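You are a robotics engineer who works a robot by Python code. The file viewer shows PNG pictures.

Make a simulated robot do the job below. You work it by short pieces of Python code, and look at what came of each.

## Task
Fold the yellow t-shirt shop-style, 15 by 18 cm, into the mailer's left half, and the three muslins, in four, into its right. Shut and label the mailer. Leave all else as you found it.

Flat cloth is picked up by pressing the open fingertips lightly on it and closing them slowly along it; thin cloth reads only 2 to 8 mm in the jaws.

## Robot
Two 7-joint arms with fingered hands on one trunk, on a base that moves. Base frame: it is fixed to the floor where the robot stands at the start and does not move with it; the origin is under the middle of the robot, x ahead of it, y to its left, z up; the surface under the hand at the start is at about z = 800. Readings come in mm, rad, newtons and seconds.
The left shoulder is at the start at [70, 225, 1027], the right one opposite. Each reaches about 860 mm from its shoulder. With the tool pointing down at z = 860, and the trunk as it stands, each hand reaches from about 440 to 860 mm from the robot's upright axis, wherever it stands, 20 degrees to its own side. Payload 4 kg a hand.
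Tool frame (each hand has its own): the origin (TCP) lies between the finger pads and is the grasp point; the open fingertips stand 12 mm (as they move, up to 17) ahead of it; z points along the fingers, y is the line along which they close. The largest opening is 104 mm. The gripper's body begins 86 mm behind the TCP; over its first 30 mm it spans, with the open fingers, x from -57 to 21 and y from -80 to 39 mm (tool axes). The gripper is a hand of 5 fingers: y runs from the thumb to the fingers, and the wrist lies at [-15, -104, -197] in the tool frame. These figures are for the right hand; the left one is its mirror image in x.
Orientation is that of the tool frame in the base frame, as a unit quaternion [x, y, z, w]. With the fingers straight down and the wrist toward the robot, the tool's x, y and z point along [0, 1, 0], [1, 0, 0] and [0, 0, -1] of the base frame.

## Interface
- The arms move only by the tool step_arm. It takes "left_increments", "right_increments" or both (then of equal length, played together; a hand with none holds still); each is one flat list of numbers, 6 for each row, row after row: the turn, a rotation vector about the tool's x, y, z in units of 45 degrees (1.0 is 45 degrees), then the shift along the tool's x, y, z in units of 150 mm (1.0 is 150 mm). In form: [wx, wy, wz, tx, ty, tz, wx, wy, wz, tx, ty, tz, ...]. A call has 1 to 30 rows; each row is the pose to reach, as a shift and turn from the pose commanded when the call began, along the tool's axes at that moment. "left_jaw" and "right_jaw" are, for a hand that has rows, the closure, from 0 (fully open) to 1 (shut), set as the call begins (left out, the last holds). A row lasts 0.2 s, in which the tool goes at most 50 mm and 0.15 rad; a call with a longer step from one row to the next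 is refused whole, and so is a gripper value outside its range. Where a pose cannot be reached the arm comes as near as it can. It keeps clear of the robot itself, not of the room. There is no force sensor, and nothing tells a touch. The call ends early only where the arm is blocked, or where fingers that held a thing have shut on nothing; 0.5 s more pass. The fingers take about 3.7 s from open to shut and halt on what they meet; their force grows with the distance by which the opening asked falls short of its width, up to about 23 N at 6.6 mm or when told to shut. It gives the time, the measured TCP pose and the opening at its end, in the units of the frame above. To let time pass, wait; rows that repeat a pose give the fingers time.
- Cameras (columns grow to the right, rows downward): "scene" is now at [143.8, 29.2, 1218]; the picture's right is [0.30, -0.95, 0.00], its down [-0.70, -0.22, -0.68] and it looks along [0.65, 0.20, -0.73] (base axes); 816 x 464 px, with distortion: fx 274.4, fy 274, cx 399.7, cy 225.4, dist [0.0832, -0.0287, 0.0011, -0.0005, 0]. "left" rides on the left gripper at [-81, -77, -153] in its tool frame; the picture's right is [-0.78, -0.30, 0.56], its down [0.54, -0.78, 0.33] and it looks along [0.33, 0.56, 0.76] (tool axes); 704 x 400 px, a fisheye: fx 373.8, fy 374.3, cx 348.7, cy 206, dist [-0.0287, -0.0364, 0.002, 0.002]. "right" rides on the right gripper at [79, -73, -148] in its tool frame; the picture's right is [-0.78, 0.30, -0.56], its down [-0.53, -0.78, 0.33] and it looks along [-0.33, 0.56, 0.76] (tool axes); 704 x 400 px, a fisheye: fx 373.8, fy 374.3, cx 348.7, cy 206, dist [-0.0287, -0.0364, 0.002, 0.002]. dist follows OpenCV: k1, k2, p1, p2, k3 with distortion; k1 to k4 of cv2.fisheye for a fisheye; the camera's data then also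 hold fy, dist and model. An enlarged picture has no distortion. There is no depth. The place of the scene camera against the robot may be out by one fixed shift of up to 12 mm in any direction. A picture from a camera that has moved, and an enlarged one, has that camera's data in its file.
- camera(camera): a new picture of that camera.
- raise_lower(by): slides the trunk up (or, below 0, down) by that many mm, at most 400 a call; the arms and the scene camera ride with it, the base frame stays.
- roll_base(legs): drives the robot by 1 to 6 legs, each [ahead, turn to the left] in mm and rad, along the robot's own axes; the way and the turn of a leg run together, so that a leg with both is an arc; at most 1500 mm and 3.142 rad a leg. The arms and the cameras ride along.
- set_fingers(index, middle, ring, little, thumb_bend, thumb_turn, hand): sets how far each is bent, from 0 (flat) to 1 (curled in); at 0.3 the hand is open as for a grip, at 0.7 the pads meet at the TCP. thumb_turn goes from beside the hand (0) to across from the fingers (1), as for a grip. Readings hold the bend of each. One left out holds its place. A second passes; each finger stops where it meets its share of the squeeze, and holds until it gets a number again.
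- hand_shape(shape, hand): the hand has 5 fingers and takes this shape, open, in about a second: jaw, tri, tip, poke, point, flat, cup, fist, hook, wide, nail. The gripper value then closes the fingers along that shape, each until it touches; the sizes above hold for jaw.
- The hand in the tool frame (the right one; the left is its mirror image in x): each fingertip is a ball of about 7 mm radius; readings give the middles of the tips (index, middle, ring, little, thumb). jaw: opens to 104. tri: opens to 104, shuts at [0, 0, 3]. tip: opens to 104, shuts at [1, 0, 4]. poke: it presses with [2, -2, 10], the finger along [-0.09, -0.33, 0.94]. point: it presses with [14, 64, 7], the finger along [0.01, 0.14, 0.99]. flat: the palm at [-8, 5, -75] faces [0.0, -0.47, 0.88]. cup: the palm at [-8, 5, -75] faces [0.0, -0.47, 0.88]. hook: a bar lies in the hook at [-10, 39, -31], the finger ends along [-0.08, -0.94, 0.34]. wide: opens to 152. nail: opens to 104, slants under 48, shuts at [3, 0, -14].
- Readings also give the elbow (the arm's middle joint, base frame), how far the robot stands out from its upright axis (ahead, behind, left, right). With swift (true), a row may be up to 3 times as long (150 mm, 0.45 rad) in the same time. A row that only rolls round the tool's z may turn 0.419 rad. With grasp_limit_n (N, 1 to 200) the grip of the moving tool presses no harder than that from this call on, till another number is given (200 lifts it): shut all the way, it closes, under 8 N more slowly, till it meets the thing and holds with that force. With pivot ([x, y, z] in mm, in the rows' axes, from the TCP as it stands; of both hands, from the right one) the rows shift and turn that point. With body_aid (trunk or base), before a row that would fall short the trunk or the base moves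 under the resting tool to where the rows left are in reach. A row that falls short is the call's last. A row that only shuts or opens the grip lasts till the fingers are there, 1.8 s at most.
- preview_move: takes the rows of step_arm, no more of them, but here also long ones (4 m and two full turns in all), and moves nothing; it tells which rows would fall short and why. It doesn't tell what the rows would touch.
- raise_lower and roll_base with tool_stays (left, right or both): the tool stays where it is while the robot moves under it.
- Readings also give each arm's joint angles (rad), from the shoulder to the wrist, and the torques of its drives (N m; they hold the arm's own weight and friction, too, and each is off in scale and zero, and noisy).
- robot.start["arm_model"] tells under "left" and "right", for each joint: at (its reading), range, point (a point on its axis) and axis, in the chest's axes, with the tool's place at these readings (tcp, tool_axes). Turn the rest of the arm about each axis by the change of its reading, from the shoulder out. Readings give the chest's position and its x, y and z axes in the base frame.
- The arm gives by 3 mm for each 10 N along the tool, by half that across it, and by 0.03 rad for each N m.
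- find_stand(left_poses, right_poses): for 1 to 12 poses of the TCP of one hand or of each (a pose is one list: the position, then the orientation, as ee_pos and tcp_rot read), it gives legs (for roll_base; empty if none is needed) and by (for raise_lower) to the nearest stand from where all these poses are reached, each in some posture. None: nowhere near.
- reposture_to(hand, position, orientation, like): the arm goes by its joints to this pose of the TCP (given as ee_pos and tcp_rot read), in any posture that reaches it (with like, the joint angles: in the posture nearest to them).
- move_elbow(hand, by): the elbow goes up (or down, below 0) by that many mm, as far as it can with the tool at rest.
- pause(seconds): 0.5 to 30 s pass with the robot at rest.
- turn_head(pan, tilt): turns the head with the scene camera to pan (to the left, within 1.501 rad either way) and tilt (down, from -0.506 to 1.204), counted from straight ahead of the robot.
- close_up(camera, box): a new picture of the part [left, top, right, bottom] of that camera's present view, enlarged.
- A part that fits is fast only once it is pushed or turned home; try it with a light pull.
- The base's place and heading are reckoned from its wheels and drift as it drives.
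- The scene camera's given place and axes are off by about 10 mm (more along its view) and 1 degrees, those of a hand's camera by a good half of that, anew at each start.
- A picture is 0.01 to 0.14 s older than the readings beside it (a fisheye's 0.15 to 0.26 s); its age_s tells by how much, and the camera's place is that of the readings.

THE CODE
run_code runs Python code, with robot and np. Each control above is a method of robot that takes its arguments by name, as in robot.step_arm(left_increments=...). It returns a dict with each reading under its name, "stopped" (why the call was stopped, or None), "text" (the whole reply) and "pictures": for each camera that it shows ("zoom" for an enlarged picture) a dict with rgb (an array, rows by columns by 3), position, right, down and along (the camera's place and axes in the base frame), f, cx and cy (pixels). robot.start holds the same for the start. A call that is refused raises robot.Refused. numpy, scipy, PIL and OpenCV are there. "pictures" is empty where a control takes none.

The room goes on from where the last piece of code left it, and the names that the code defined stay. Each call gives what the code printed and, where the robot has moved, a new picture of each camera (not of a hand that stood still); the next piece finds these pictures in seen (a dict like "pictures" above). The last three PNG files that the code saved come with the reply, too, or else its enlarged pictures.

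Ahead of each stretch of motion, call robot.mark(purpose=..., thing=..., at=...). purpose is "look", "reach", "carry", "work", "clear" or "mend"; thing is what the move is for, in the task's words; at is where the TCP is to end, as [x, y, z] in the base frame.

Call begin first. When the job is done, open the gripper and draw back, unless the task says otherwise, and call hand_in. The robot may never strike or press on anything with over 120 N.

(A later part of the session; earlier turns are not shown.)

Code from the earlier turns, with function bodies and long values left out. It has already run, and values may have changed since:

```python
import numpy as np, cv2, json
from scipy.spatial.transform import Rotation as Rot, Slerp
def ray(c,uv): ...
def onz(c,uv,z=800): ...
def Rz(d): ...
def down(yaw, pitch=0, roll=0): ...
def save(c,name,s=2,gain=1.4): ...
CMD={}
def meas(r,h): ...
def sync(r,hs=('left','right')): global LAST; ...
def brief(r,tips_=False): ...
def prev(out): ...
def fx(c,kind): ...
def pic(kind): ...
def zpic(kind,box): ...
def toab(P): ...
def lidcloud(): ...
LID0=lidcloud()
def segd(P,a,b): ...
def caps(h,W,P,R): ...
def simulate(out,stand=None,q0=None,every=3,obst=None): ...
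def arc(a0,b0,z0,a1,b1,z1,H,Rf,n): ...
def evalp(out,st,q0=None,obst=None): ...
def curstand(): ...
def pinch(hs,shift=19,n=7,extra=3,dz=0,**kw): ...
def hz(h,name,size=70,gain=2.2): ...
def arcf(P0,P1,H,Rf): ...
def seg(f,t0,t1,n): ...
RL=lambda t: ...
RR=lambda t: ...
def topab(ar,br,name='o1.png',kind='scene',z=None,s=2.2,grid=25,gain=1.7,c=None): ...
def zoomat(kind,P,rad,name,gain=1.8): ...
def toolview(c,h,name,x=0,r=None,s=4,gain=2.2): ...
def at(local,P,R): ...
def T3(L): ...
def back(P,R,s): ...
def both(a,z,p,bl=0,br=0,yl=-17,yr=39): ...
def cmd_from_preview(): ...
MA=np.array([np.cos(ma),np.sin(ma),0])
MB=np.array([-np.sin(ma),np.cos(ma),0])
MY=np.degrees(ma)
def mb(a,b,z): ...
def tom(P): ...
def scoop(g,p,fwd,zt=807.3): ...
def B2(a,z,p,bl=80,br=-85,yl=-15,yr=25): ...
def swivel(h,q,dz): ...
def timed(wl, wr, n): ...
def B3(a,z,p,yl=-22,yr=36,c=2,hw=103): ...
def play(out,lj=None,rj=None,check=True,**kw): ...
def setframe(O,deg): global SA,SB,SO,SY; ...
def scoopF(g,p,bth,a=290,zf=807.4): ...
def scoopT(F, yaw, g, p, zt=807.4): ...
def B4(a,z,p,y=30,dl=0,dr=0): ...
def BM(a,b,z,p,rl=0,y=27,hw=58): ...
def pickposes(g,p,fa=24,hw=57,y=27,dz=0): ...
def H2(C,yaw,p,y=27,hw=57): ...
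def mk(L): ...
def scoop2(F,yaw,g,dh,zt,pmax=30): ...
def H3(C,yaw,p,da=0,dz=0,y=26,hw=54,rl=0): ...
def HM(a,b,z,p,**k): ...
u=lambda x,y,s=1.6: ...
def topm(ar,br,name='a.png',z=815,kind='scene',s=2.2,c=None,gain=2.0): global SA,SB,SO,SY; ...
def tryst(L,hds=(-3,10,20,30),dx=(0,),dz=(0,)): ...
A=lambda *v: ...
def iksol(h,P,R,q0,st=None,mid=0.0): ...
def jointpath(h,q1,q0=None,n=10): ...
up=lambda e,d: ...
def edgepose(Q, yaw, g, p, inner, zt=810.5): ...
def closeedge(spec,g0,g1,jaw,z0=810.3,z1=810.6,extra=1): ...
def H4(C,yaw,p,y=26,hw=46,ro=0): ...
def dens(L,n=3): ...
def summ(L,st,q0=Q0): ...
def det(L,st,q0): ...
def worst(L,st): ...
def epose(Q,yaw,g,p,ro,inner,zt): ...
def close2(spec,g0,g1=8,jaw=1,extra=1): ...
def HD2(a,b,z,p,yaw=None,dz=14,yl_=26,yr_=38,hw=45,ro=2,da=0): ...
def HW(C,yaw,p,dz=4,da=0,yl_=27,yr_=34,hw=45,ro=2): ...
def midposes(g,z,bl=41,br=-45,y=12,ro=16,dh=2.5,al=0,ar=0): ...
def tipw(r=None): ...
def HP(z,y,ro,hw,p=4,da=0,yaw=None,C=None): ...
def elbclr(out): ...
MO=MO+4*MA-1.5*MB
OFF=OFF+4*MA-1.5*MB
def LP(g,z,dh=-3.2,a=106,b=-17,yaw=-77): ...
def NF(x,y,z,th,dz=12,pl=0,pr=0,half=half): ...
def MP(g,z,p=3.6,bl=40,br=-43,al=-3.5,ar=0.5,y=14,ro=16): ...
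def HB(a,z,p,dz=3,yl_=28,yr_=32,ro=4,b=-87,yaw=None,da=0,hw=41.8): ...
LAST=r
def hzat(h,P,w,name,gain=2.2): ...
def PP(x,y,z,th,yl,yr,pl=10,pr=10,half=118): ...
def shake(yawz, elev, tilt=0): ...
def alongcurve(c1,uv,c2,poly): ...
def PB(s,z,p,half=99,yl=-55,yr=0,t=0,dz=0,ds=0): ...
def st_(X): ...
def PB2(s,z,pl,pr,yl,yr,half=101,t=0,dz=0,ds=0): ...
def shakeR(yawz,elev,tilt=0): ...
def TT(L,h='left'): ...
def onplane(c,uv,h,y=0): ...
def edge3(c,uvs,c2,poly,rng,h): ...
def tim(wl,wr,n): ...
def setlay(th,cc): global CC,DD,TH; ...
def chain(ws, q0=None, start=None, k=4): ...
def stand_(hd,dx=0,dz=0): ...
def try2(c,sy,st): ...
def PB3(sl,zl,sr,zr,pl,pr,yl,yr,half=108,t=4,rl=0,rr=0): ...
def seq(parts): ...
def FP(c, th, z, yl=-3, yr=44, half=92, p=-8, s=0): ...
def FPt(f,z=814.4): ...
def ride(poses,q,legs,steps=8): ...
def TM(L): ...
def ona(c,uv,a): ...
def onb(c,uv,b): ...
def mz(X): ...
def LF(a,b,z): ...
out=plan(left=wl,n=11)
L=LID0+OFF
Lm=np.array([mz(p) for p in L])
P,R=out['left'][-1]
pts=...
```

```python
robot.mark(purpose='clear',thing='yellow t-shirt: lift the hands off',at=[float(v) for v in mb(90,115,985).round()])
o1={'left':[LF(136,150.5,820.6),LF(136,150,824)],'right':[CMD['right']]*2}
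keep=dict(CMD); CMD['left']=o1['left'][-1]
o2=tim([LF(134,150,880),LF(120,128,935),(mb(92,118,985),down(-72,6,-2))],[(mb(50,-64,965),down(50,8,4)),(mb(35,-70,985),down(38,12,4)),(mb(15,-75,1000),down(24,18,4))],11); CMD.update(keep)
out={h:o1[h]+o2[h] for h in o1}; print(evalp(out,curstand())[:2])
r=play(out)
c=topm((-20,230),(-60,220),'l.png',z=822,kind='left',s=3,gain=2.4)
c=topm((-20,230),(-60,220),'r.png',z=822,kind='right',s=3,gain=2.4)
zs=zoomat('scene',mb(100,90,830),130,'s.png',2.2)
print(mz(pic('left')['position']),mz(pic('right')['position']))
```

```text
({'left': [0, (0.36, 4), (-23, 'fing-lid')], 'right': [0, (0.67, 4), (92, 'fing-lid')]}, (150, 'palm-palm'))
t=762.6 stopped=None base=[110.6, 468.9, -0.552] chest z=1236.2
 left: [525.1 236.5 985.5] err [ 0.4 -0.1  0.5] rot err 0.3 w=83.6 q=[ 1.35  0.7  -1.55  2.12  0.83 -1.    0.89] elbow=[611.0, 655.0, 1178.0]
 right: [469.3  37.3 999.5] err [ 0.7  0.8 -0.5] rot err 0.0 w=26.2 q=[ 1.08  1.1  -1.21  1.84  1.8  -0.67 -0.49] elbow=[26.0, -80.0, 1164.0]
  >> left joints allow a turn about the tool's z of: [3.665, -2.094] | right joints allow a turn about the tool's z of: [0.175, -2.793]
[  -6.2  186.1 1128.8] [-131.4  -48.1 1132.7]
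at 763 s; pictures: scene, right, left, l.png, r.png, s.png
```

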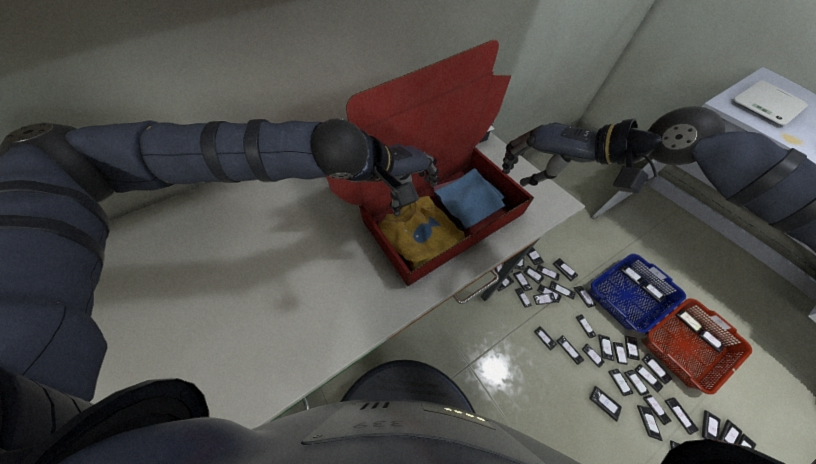

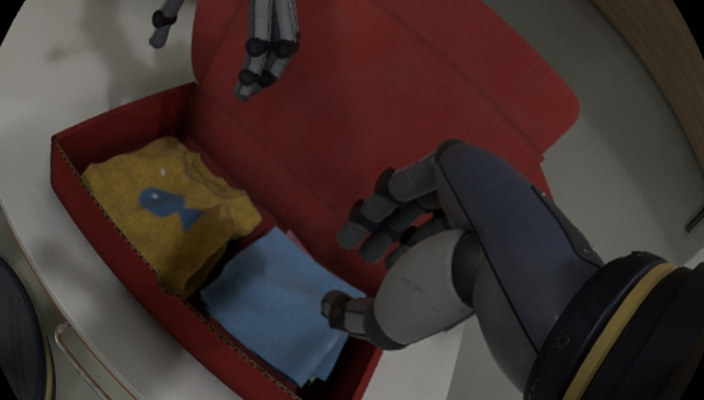

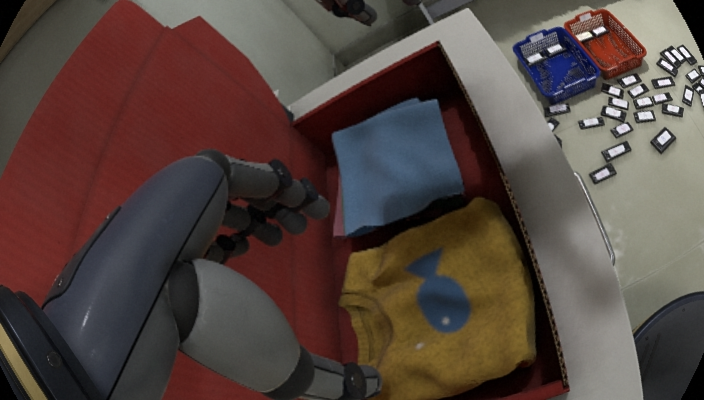

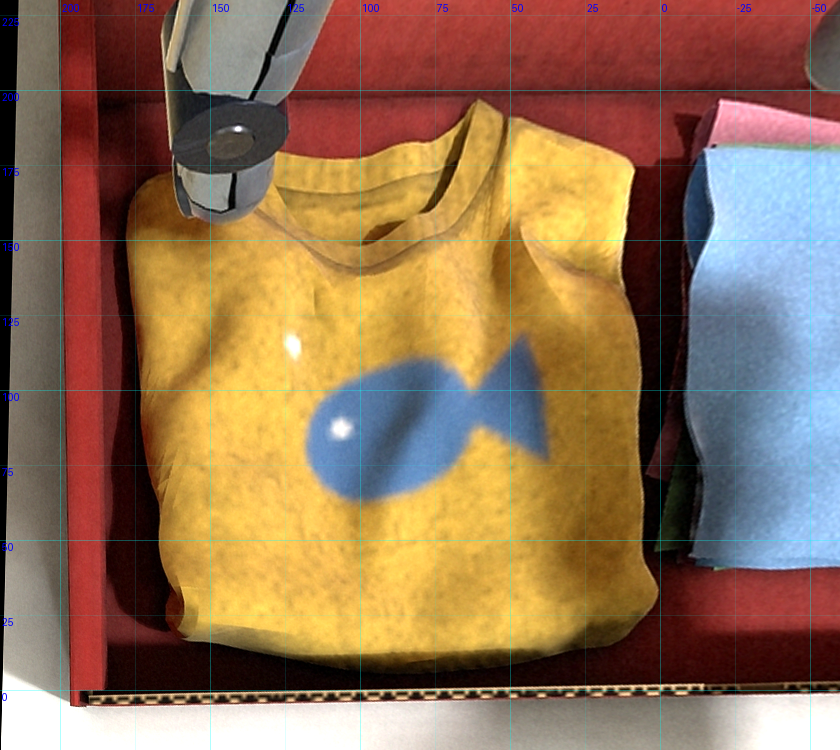

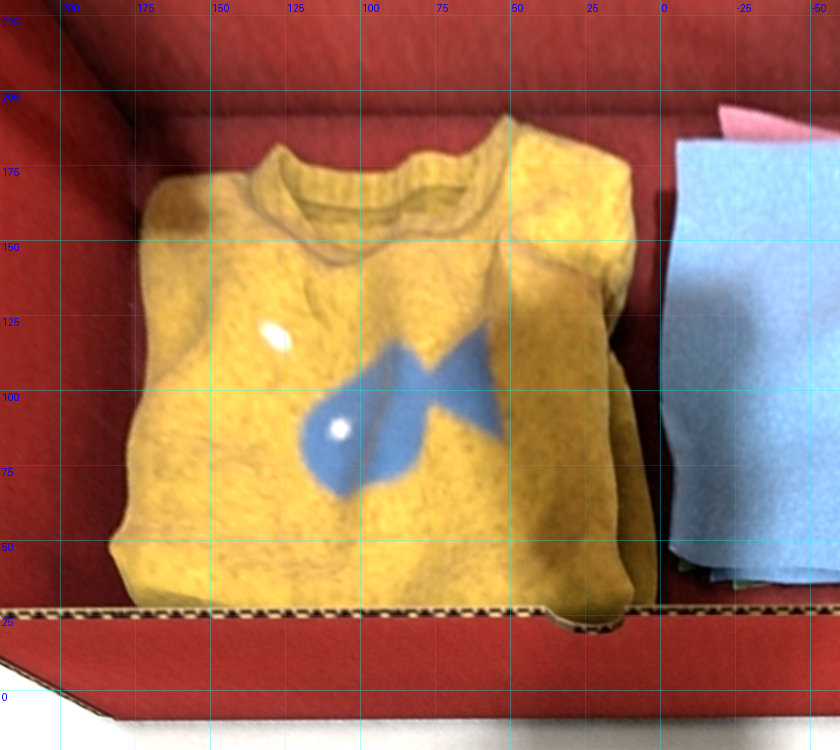

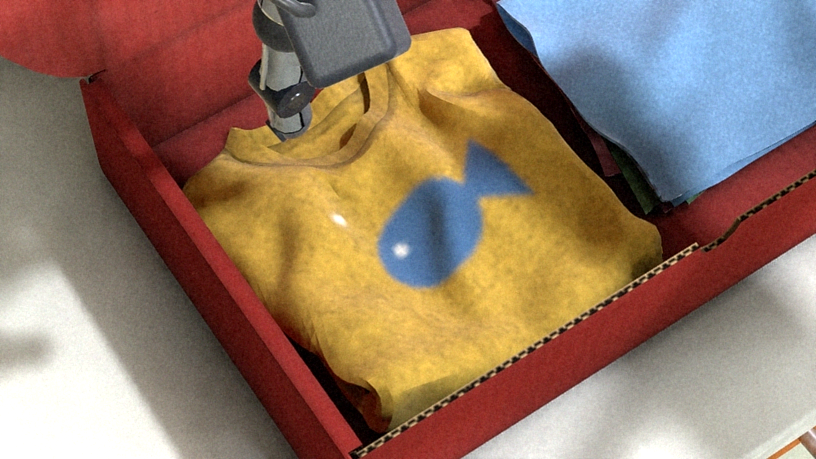

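```python
cs=pic('scene'); print('desk foot',np.round(onz(cs,(594,217),0)))
for z in (720,760,800): print(z,[np.round(np.ravel(onz(cs,uv,z))[:2]) for uv in [(702,107),(768,68),(815,158)]])
cl=pic('left'); cr=pic('right')
zl=zpic('left',[170,120,420,400]); save(zl,'l.png',1,2.4); zr=zpic('right',[290,120,520,380]); save(zr,'r.png',1,2.4)
```

```text
desk foot [[  574. -1031.     0.]]
720 [array([  592., -1023.]), array([  637., -1522.]), array([  251., -1118.])]
760 [array([ 572., -941.]), array([  614., -1412.]), array([  250., -1030.])]
800 [array([ 551., -859.]), array([  591., -1301.]), array([ 249., -943.])]
at 763 s; pictures: l.png, r.png
```

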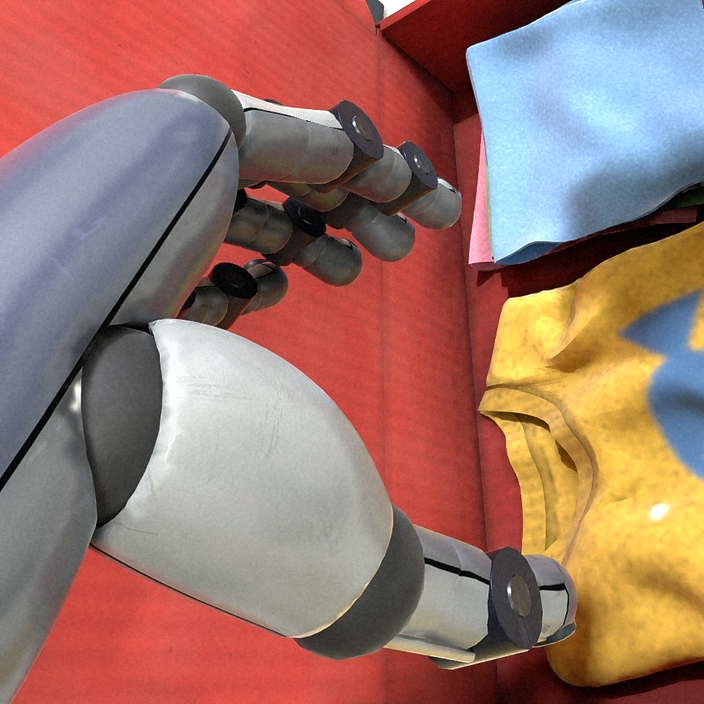

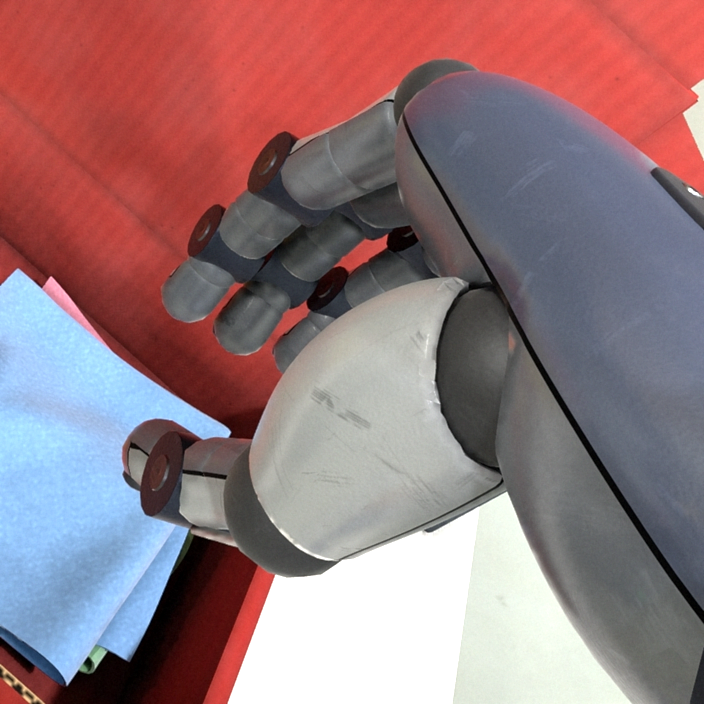

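```python
def onx(c,uv,h,x):
    P,R=meas(LAST,h); v=R.T@ray(c,uv)[0]; p=R.T@(np.array(c['position'])-P); return (p+v*(x-p[0])/v[0]).round(1)
print('left jaw .2')
for nm,uv,x in [('MCP',(195,120),-10),('PIP',(360,131),-17),('DIP',(421,165),-15),('tip',(434,203),-6),('tIP',(518,596),-10),('tMCP',(355,580),0),('tCMC',(135,425),0),('ttip',(543,590),0)]: print(nm,onx(zl,uv,'left',x))
print('right jaw .76')
for nm,uv,x in [('MCP',(440,105),10),('PIP',(270,163),17),('DIP',(205,231),15),('tip',(192,292),6),('tIP',(161,474),10),('tMCP',(295,500),0),('tCMC',(470,380),0),('ttip',(158,455),0)]: print(nm,onx(zr,uv,'right',x))
```

```text
left jaw .2
MCP [-10.   30.3 -77.9]
PIP [-17.   43.2 -39.5]
DIP [-15.   46.9 -14.4]
tip [-6.  48.   2.3]
tIP [-10.  -51.7 -21.2]
tMCP [  0.  -44.2 -49.2]
tCMC [  0.  -22.7 -85.4]
ttip [  0.  -48.6   5.1]
right jaw .76
MCP [ 10.   29.1 -77.9]
PIP [ 17.   32.1 -37.2]
DIP [ 15.   25.5 -13.4]
tip [ 6.  19.3  1.6]
tIP [ 10.  -32.2 -21.2]
tMCP [  0.  -35.7 -49.5]
tCMC [  0.  -21.5 -83.1]
ttip [  0.  -19.9   2.7]
at 763 s; pictures: none, as the robot has not moved
```

```python
MO=MO+MB*9+MA*1.5; MY=MY+0.3; MA=Rz(MY)[:,0].copy(); MB=Rz(MY)[:,1].copy(); OFF=OFF+MB*9
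legs=[[-90,-0.36],[0,-0.735],[455,0],[0,1.758]]
x,y,hd=LAST['robot x, y, heading']; p=np.array([x,y])
for d,a in legs:
    for i in range(50): hd+=a/100; p=p+d/50*np.array([np.cos(hd),np.sin(hd)]); hd+=a/100
    print(p.round(),round(np.degrees(hd),1))
print('in mailer frame',tom(A(*p,0)))
q0={h:np.array(LAST[h+'_joint angles']) for h in ('left','right')}
res,o=ride({h:CMD[h] for h in q0},q0,legs,steps=6); print(res)
STF=(p[0],p[1],np.degrees(hd),1236.)
def WP(side,psi,jaw,ta=-7.5,tb=-22,z=1025,e=10):
    # pose from the thumb tip's place relative to the wing's crease (a ahead, b outward)
    s=1 if side=='left' else -1; R=shake(MY+psi,e) if s==1 else shakeR(MY-psi,e)
    g=59.5-52*jaw; return (mb(211+ta,s*(173+tb),z)-R@np.array([0,-g,3.]),R)
start=(o['left'][0],o['right'][0]); L=[start]+[(WP('left',*w),WP('right',*w)) for w in [(-40,.1,-110,-5),(-35,.1),(-8,.7),(-28,.3,-88,-90)]]
q=q0
for a,b in zip(L[:-1],L[1:]):
    out={}
    for i,h in enumerate(('left','right')):
        sl=Slerp([0,1],Rot.from_matrix([a[i][1],b[i][1]])); out[h]=[(a[i][0]+(b[i][0]-a[i][0])*t,sl(t).as_matrix()) for t in np.linspace(0,1,11)[1:]]
    e=evalp(out,STF,q0=q); q=e[2]; print(e[0],e[1],np.round(q['left'],1),np.round(q['right'],1))
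```

```text
[ 44. 529.] -52.3
[ 44. 529.] -94.4
[ 9. 75.] -94.4
[ 9. 75.] 6.4
in mailer frame [-439.053    5.284]
[(-35, [(94, 'palm-lid'), (116, 'fing-lid')]), (-39, [(108, 'fing-lid'), (125, 'fing-lid')]), (-42, [(102, 'fing-lid'), (145, 'fing-lid')]), (-45, [(100, 'fing-lid'), (171, 'fing-lid')]), (-49, [(107, 'fing-lid'), (202, 'fing-lid')]), (-52, [(120, 'fing-lid'), (236, 'fing-lid')]), (-59, [(100, 'upper-lid'), (297, 'fing-lid')]), (-66, [(58, 'upper-lid'), (361, 'fing-lid')]), (-73, [(51, 'upper-lid'), (427, 'fing-lid')]), (-80, [(81, 'upper-lid'), (493, 'fing-lid')]), (-87, [(119, 'upper-lid'), (558, 'fing-lid')]), (-94, [(164, 'upper-lid'), (618, 'upper-cab')]), (-94, [(177, 'upper-lid'), (633, 'fing-lid')]), (-94, [(189, 'upper-lid'), (645, 'fing-lid')]), (-94, [(202, 'upper-lid'), (664, 'fing-lid')]), (-94, [(222, 'upper-lid'), (681, 'upper-lid')]), (-94, [(259, 'upper-lid'), (692, 'upper-lid')]), (-94, [(305, 'upper-lid'), (703, 'upper-lid')]), (-78, [(162, 'upper-lid'), (657, 'fing-lid')]), (-61, [(84, 'upper-lid'), (538, 'fing-lid')]), (-44, [(69, 'upper-lid'), (411, 'fing-lid')]), (-27, [(98, 'upper-lid'), (285, 'fing-lid')]), (-10, [(106, 'fing-lid'), (176, 'fing-lid')]), (6, [(110, 'fing-lid'), (64, 'palm-lid')])]
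{'left': [0, (0.31, 4), (63, 'fing-lid')], 'right': [0, (0.26, 5), (63, 'palm-lid')]} (190, 'fing-fing') [ 0.1  0.7 -0.4  2.1 -0.3 -0.7  2.5] [ 0.9  1.1 -1.5  2.1  2.6  1.   0.1]
{'left': [0, (0.41, 4), (-14, 'fing-lid')], 'right': [0, (0.12, 5), (-1, 'fing-lid')]} (334, 'upper-upper') [ 0.3  0.3 -0.3  1.8 -0.3 -0.7  2. ] [ 1.   0.9 -1.4  1.8  2.7  1.   0. ]
{'left': [0, (0.27, 2), (-10, 'fing-lid')], 'right': [0, (0.11, 5), (-14, 'fing-lid')]} (87, 'wrist-wrist') [ 0.2 -0.1 -0.3  1.8 -1.1 -1.   2.3] [ 0.5  0.4 -0.8  1.8  2.4  1.5 -0.4]
{'left': [0, (0.3, 2), (10, 'fing-lid')], 'right': [0, (0.42, 5), (3, 'fing-lid')]} (91, 'wrist-wrist') [ 0.1  0.1 -0.4  2.1 -0.7 -0.9  2.2] [ 0.2  0.4 -0.7  2.1  2.4  1.1 -0.6]
at 763 s; pictures: none, as the robot has not moved
```

```python
robot.mark(purpose='reach',thing='mailer: stand in front of it to shut the lid',at=[float(v) for v in o['left'][0][0].round()])
r=robot.roll_base(legs=legs); sync(r); brief(r)
cs=pic('scene'); save(cs,'s.png',2,1.5)
```

```text
t=772.8 stopped=None base=[11.2, 88.6, 0.161] chest z=1236.2
 left: [476.6 188.7 985.3] err [0. 0. 0.] rot err 0.0 w=83.6 q=[ 1.35  0.7  -1.54  2.12  0.83 -1.    0.89] elbow=[266.0, 560.0, 1178.0]
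 right: [565.9   1.4 999.5] err [0. 0. 0.] rot err 0.0 w=26.2 q=[ 1.08  1.1  -1.2   1.84  1.8  -0.67 -0.49] elbow=[309.0, -378.0, 1164.0]
at 773 s; pictures: scene, right, left, s.png
```

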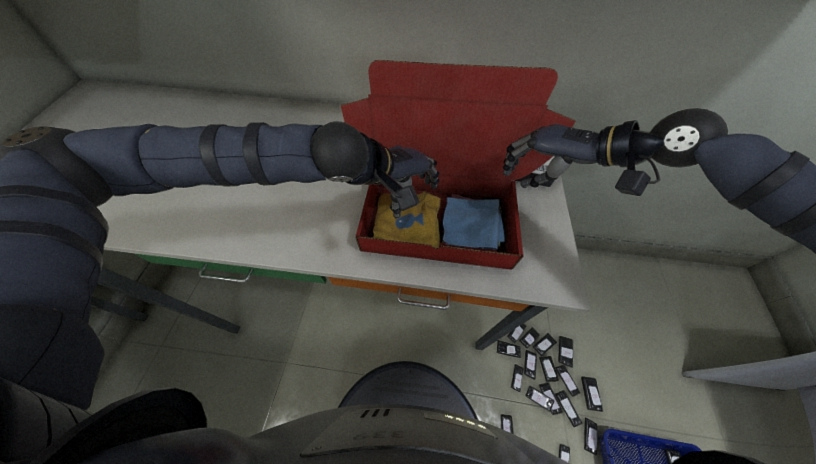

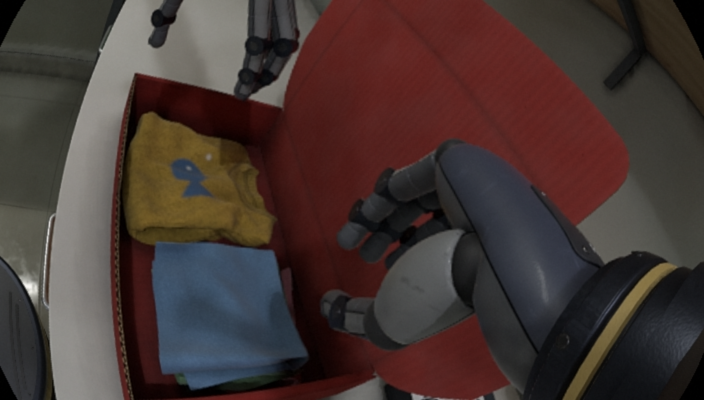

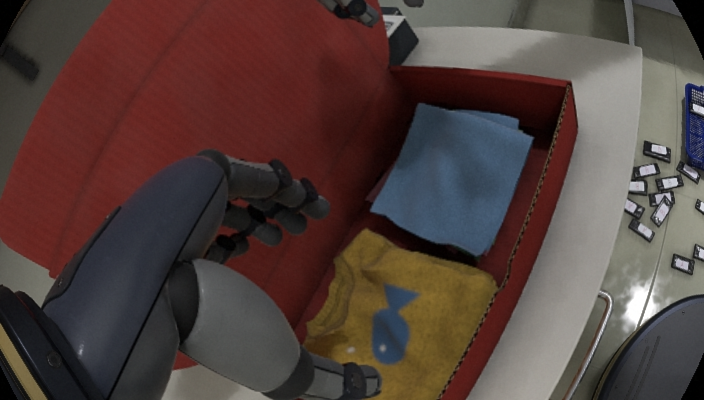

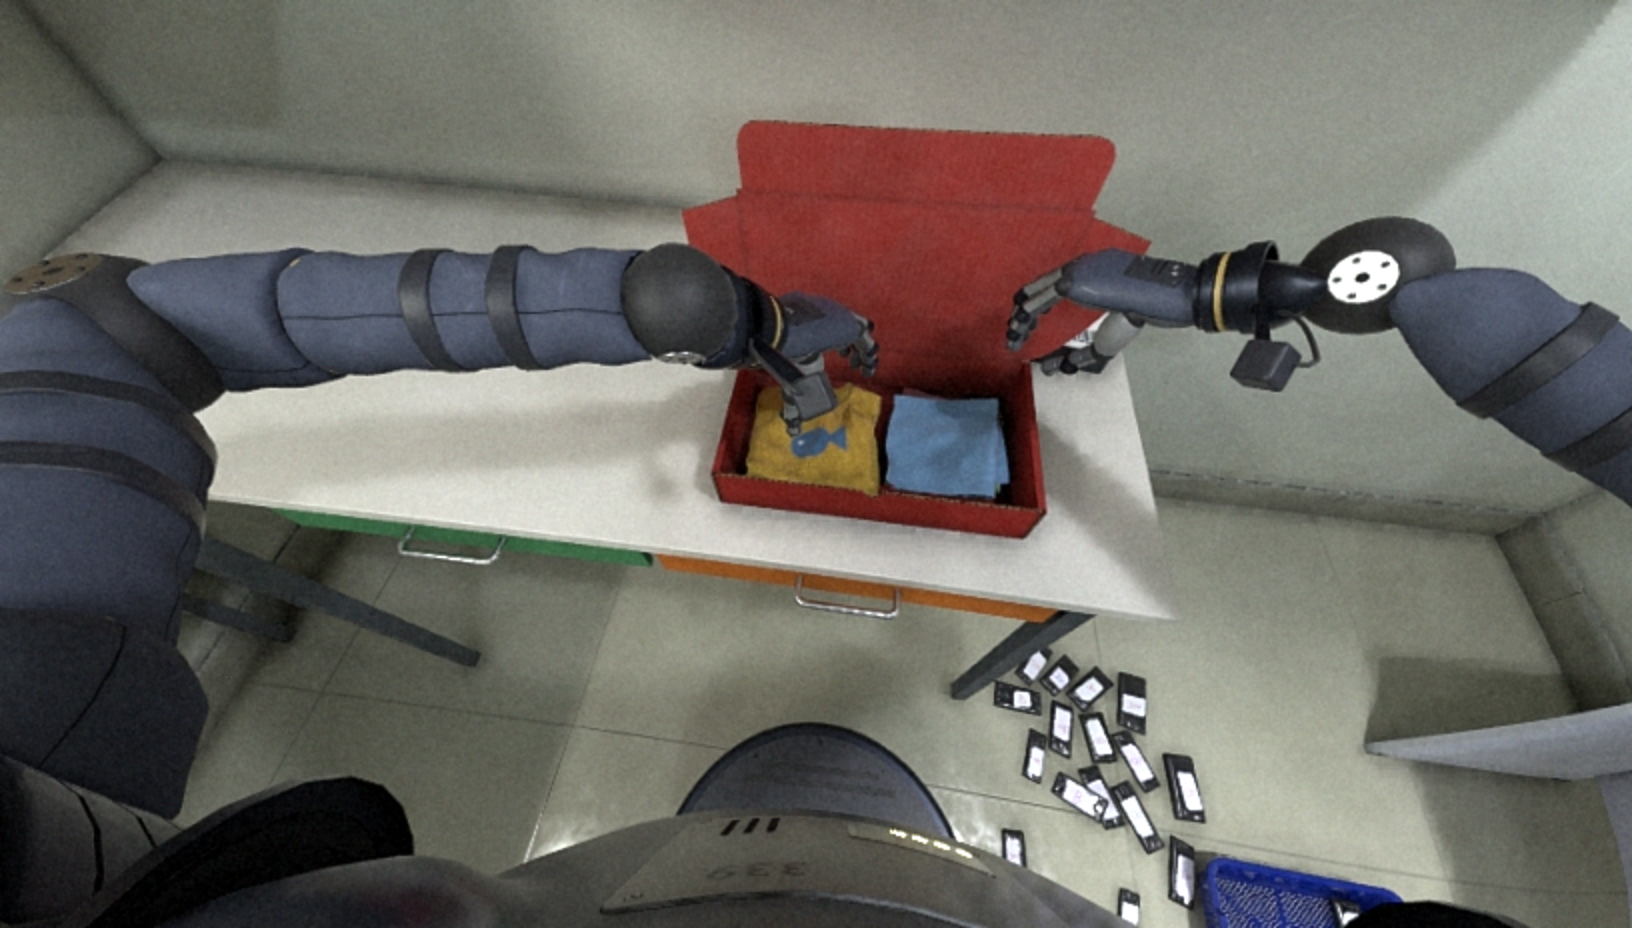

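```python
c=topm((-40,250),(-230,230),'s.png',z=872,s=2.2)
c=topm((-40,250),(-230,230),'l.png',z=872,kind='left',s=2.2)
c=topm((-40,250),(-230,230),'r.png',z=872,kind='right',s=2.2)
```

```text
at 773 s; pictures: s.png, l.png, r.png
```

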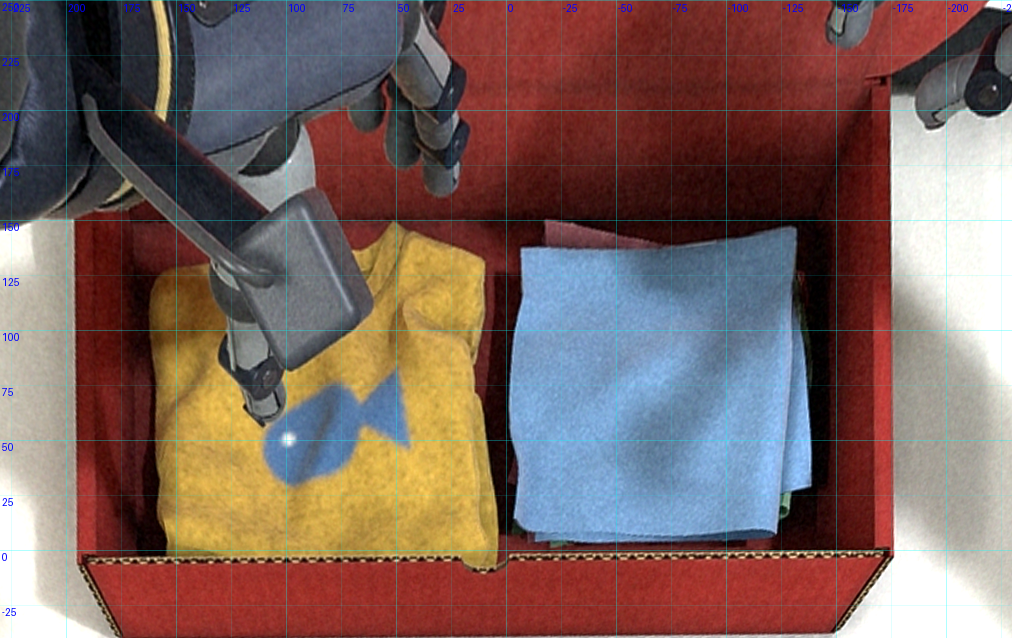

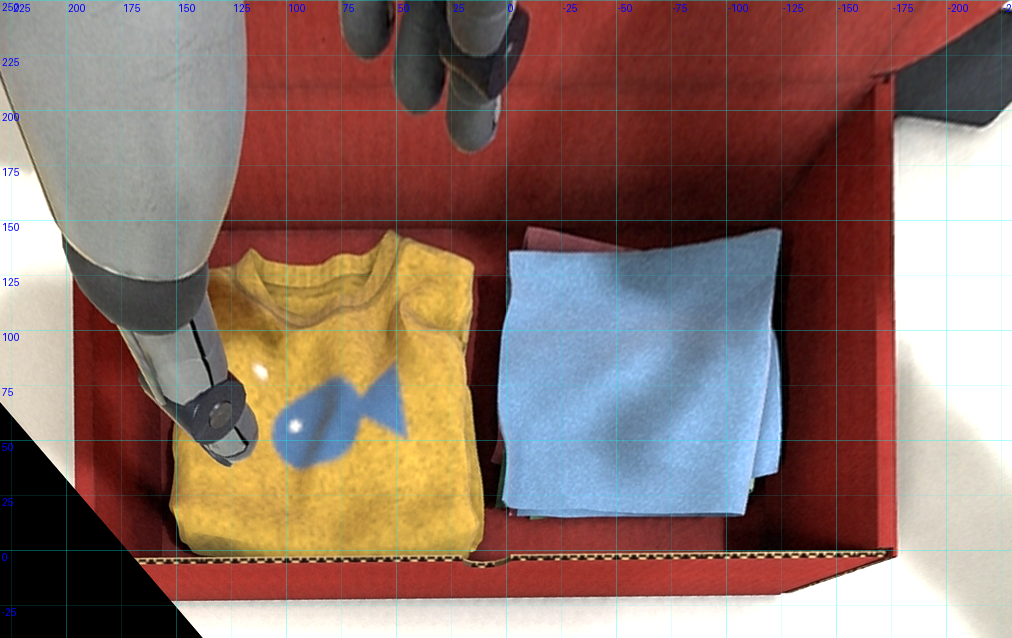

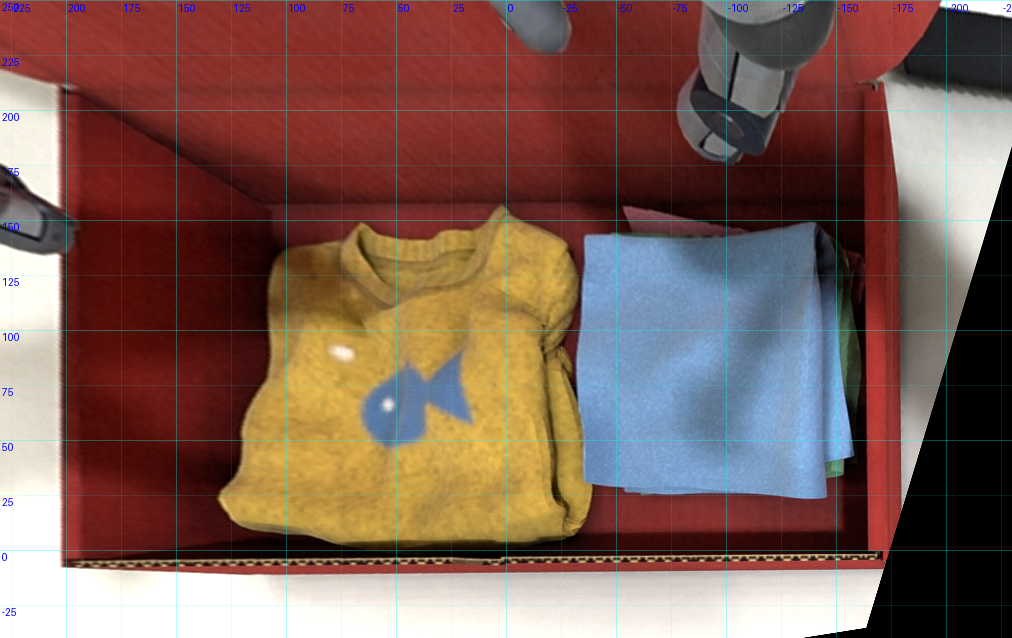

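```python
def shiftM(da,db,dy=0):
    global MO,MY,MA,MB,OFF
    d=MA*da+MB*db; MO=MO+d; OFF=OFF+d; MY=MY+dy; MA=Rz(MY)[:,0].copy(); MB=Rz(MY)[:,1].copy()
shiftM(-4.5,11,0.55); print(MO,MY)
z1=zoomat('scene',mb(214,190,1070),75,'s.png',1.8)
z2=zoomat('scene',mb(214,-190,1070),75,'r.png',1.8)
z3=zpic('left',[0,0,330,330]); save(z3,'l.png',1,1.8)
```

```text
[440.599 129.053   0.   ] 6.93472727597297
at 773 s; pictures: s.png, r.png, l.png
```

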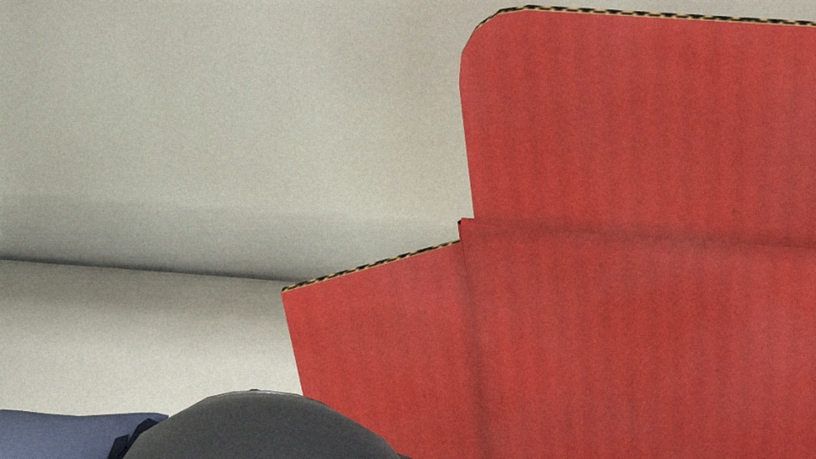

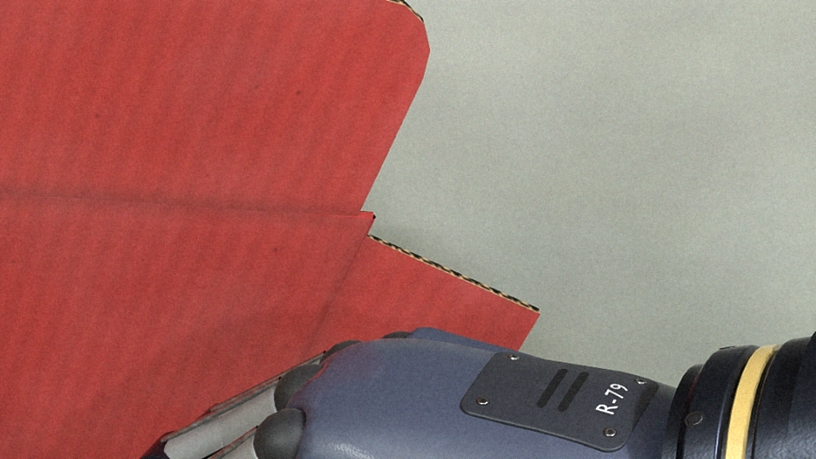

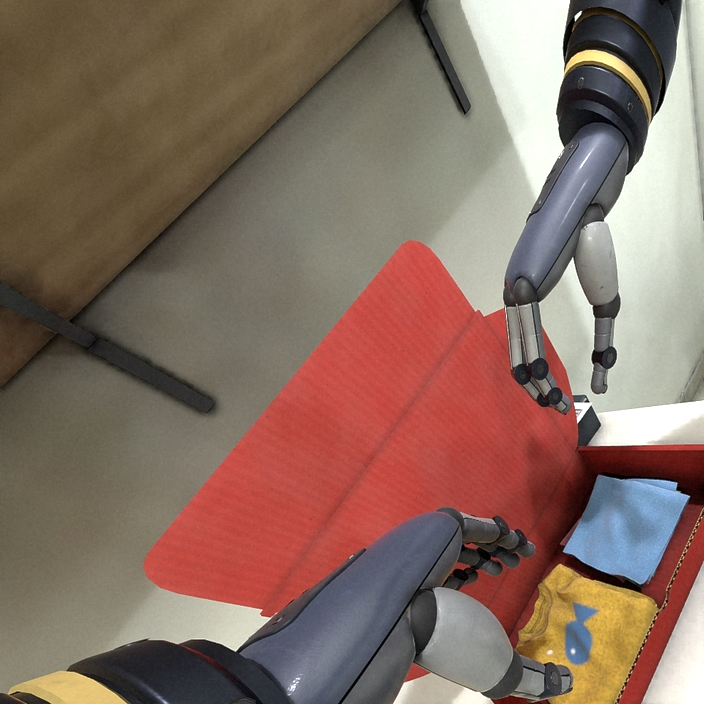

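```python
o=TM([('cornerL',[(z1,(461,219)),(z3,(260,614))]),('cornerR',[(z2,(374,212)),(z3,(479,310))]),('juncR',[(z2,(368,237)),(z3,(484,317))])])
for a in (213,215):
    print(a,'cornerL',mz(ona(z1,(461,219),a)),'juncL',mz(ona(z1,(460,242),a)),'tipL',mz(ona(z1,(281,293),a)),'tuckL',mz(ona(z1,(474,219),a)),'top',mz(ona(z1,(700,21),a)),'crease',mz(ona(z1,(700,238),a)))
    print('  cornerR',mz(ona(z2,(374,212),a)),'tipR',mz(ona(z2,(540,315),a)),'wcrease',mz(ona(z2,(325,315),a)),mz(ona(z1,(486,400),a)))
```

```text
cornerL mb [212.2 170.1] z 1085.2 xy [631. 324.] [0.2 0.2]
cornerR mb [ 214.2 -174.9] z 1083.9 xy [674. -19.] [0.7 0.7]
juncR mb [ 213.2 -175.5] z 1076.7 xy [673. -19.] [0.2 0.2]
213 cornerL [ 213.   170.5 1084.6] juncL [ 213.   171.7 1076.7] tipL [ 213.   234.9 1053.5] tuckL [ 213.   166.3 1084.9] top [ 213.    95.2 1149.6] crease [ 213.    94.9 1083.8]
  cornerR [ 213.  -173.8 1085.2] tipR [ 213.  -238.7 1053.4] wcrease [ 213.  -173.9 1047.5] [ 213.   169.1 1017.5]
215 cornerL [ 215.   171.1 1083.3] juncL [ 215.   172.3 1075.3] tipL [ 215.   235.7 1052.1] tuckL [ 215.   166.9 1083.6] top [ 215.    95.5 1148.6] crease [ 215.    95.1 1082.5]
  cornerR [ 215.  -174.6 1083.9] tipR [ 215.  -239.7 1052. ] wcrease [ 215.  -174.8 1046. ] [ 215.   169.7 1015.9]
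at 773 s; pictures: none, as the robot has not moved
```

```python
shiftM(0,-1.5)
LA,LB=213.,172.
def WP(side,psi,jaw,ta=-7.5,tb=-22,z=1025,e=10):
    s=1 if side=='left' else -1; R=shake(MY+psi,e) if s==1 else shakeR(MY-psi,e)
    g=59.5-52*jaw; return (mb(LA+ta,s*(LB+tb),z)-R@np.array([0,-g,3.]),R)
def W2(*a,**k): return WP('left',*a,**k),WP('right',*a,**k)
pre=W2(-38,.1,-105,-12); con=W2(-33,.1,-9)
wl=[(mb(50,105,992),down(MY-32,8,-20)),(mb(75,165,1005),shake(MY-72,42)),pre[0]]
wr=[(mb(85,-140,1000),down(MY+36,16,12)),(mb(80,-168,1008),shakeR(MY+72,42)),pre[1]]
out=tim(wl,wr,16); e=evalp(out,curstand()); print(len(out['left']),e); q=simulate(out); print(prev(out)[:100])
```

```text
19 ({'left': [0, (0.28, 4), (61, 'fing-lid')], 'right': [0, (0.23, 4), (47, 'palm-lid')]}, (155, 'palm-palm'), {'left': array([ 0.149,  0.598, -0.495,  2.118, -0.395, -0.803,  2.428]), 'right': array([-0.039,  0.66 , -0.257,  2.168, -0.333, -0.727,  2.405])})
 2 | l e0 m0.43(q4) elb[ 220.  596. 1176.] clr 107 palm-lid | r e0 m0.51(q4) elb[ 292. -394. 1175.] clr 64 palm-lid | arms 195 fing-fing
 5 | l e0 m0.41(q4) elb[ 171.  620. 1167.] clr 103 palm-lid | r e0 m0.41(q4) elb[ 272. -405. 1174.] clr 71 palm-lid | arms 243 fing-fing
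 8 | l e0 m0.34(q4) elb[ 140.  627. 1149.] clr 106 palm-lid | r e0 m0.34(q4) elb[ 251. -414. 1169.] clr 82 palm-lid | arms 284 fing-fing
11 | l e0 m0.29(q4) elb[ 121.  626. 1129.] clr 106 fing-lid | r e0 m0.26(q4) elb[ 235. -420. 1163.] clr 102 fing-lid | arms 320 fing-fing
14 | l e0 m0.29(q4) elb[  92.  604. 1068.] clr 95 fing-lid | r e0 m0.25(q4) elb[ 210. -412. 1112.] clr 88 fing-lid | arms 334 upper-upper
17 | l e0 m0.39(q4) elb[ 75. 526. 977.] clr 63 fing-lid | r e0 m0.34(q4) elb[ 164. -332.  987.] clr 60 fing-lid | arms 334 upper-upper
18 | l e0 m0.40(q4) elb[ 71. 509. 964.] clr 61 fing-lid | r e0 m0.34(q4) elb[ 157. -315.  972.] clr 58 fing-lid | arms 334 upper-upper
every row is in reach
left fingertips at the last pose, as now bent (base frame): [[583.0, 386.0, 10
at 773 s; pictures: scene
```

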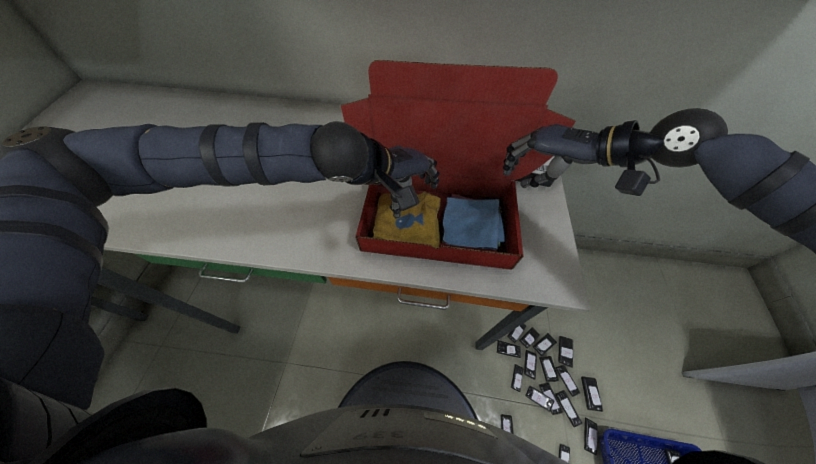

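```python
pre=W2(-38,0,-110,0); w_b=W2(-35,0,-50,-4); con=W2(-33,0,-14,-20)
wl=[(mb(50,105,992),down(MY-32,8,-20)),(mb(75,170,1005),shake(MY-72,42)),pre[0],w_b[0],con[0]]
wr=[(mb(85,-140,1000),down(MY+36,16,12)),(mb(80,-172,1008),shakeR(MY+72,42)),pre[1],w_b[1],con[1]]
out=tim(wl,wr,22); e=evalp(out,curstand()); print(len(out['left']),e[:2])
for h in out: print(h,[tuple(mz(P+R@np.array([0,59,3.]))[:2].round()) for P,R in out[h][-8:]])
robot.mark(purpose='reach',thing='mailer: the two side wings of the lid',at=[float(v) for v in con[0][0].round()])
r=play(out,lj=0,rj=0)
cl=pic('left'); save(cl,'l.png',2,1.8); cr=pic('right'); save(cr,'r.png',2,1.8); zs=zoomat('scene',mb(200,0,1030),190,'s.png',1.6)
```

```text
22 ({'left': [0, (0.27, 4), (-16, 'fing-lid')], 'right': [0, (0.23, 4), (3, 'fing-lid')]}, (155, 'palm-palm'))
left [(np.float64(144.0), np.float64(227.0)), (np.float64(151.0), np.float64(241.0)), (np.float64(160.0), np.float64(253.0)), (np.float64(171.0), np.float64(263.0)), (np.float64(194.0), np.float64(266.0)), (np.float64(236.0), np.float64(264.0)), (np.float64(257.0), np.float64(255.0)), (np.float64(264.0), np.float64(251.0))]
right [(np.float64(142.0), np.float64(-225.0)), (np.float64(149.0), np.float64(-240.0)), (np.float64(159.0), np.float64(-253.0)), (np.float64(171.0), np.float64(-263.0)), (np.float64(195.0), np.float64(-267.0)), (np.float64(236.0), np.float64(-264.0)), (np.float64(257.0), np.float64(-255.0)), (np.float64(264.0), np.float64(-251.0))]
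t=777.8 stopped=None base=[11.2, 88.6, 0.161] chest z=1236.1
 left: [ 643.5  357.1 1025.2] err [ 0.  -0.1 -0.3] rot err 0.3 w=97.6 q=[ 0.46  0.54 -0.68  1.82 -0.43 -0.86  2.57] elbow=[158.0, 503.0, 983.0]
 right: [ 692.1  -46.8 1025.7] err [-0.5  0.   0.2] rot err 0.2 w=102.9 q=[ 0.32  0.66 -0.5   1.89 -0.39 -0.8   2.56] elbow=[245.0, -295.0, 988.0]
  >> left joints allow a turn about the tool's z of: [0.873, -2.618] | right joints allow a turn about the tool's z of: [2.443, -0.698]
at 782 s; pictures: scene, right, left, l.png, r.png, s.png
```

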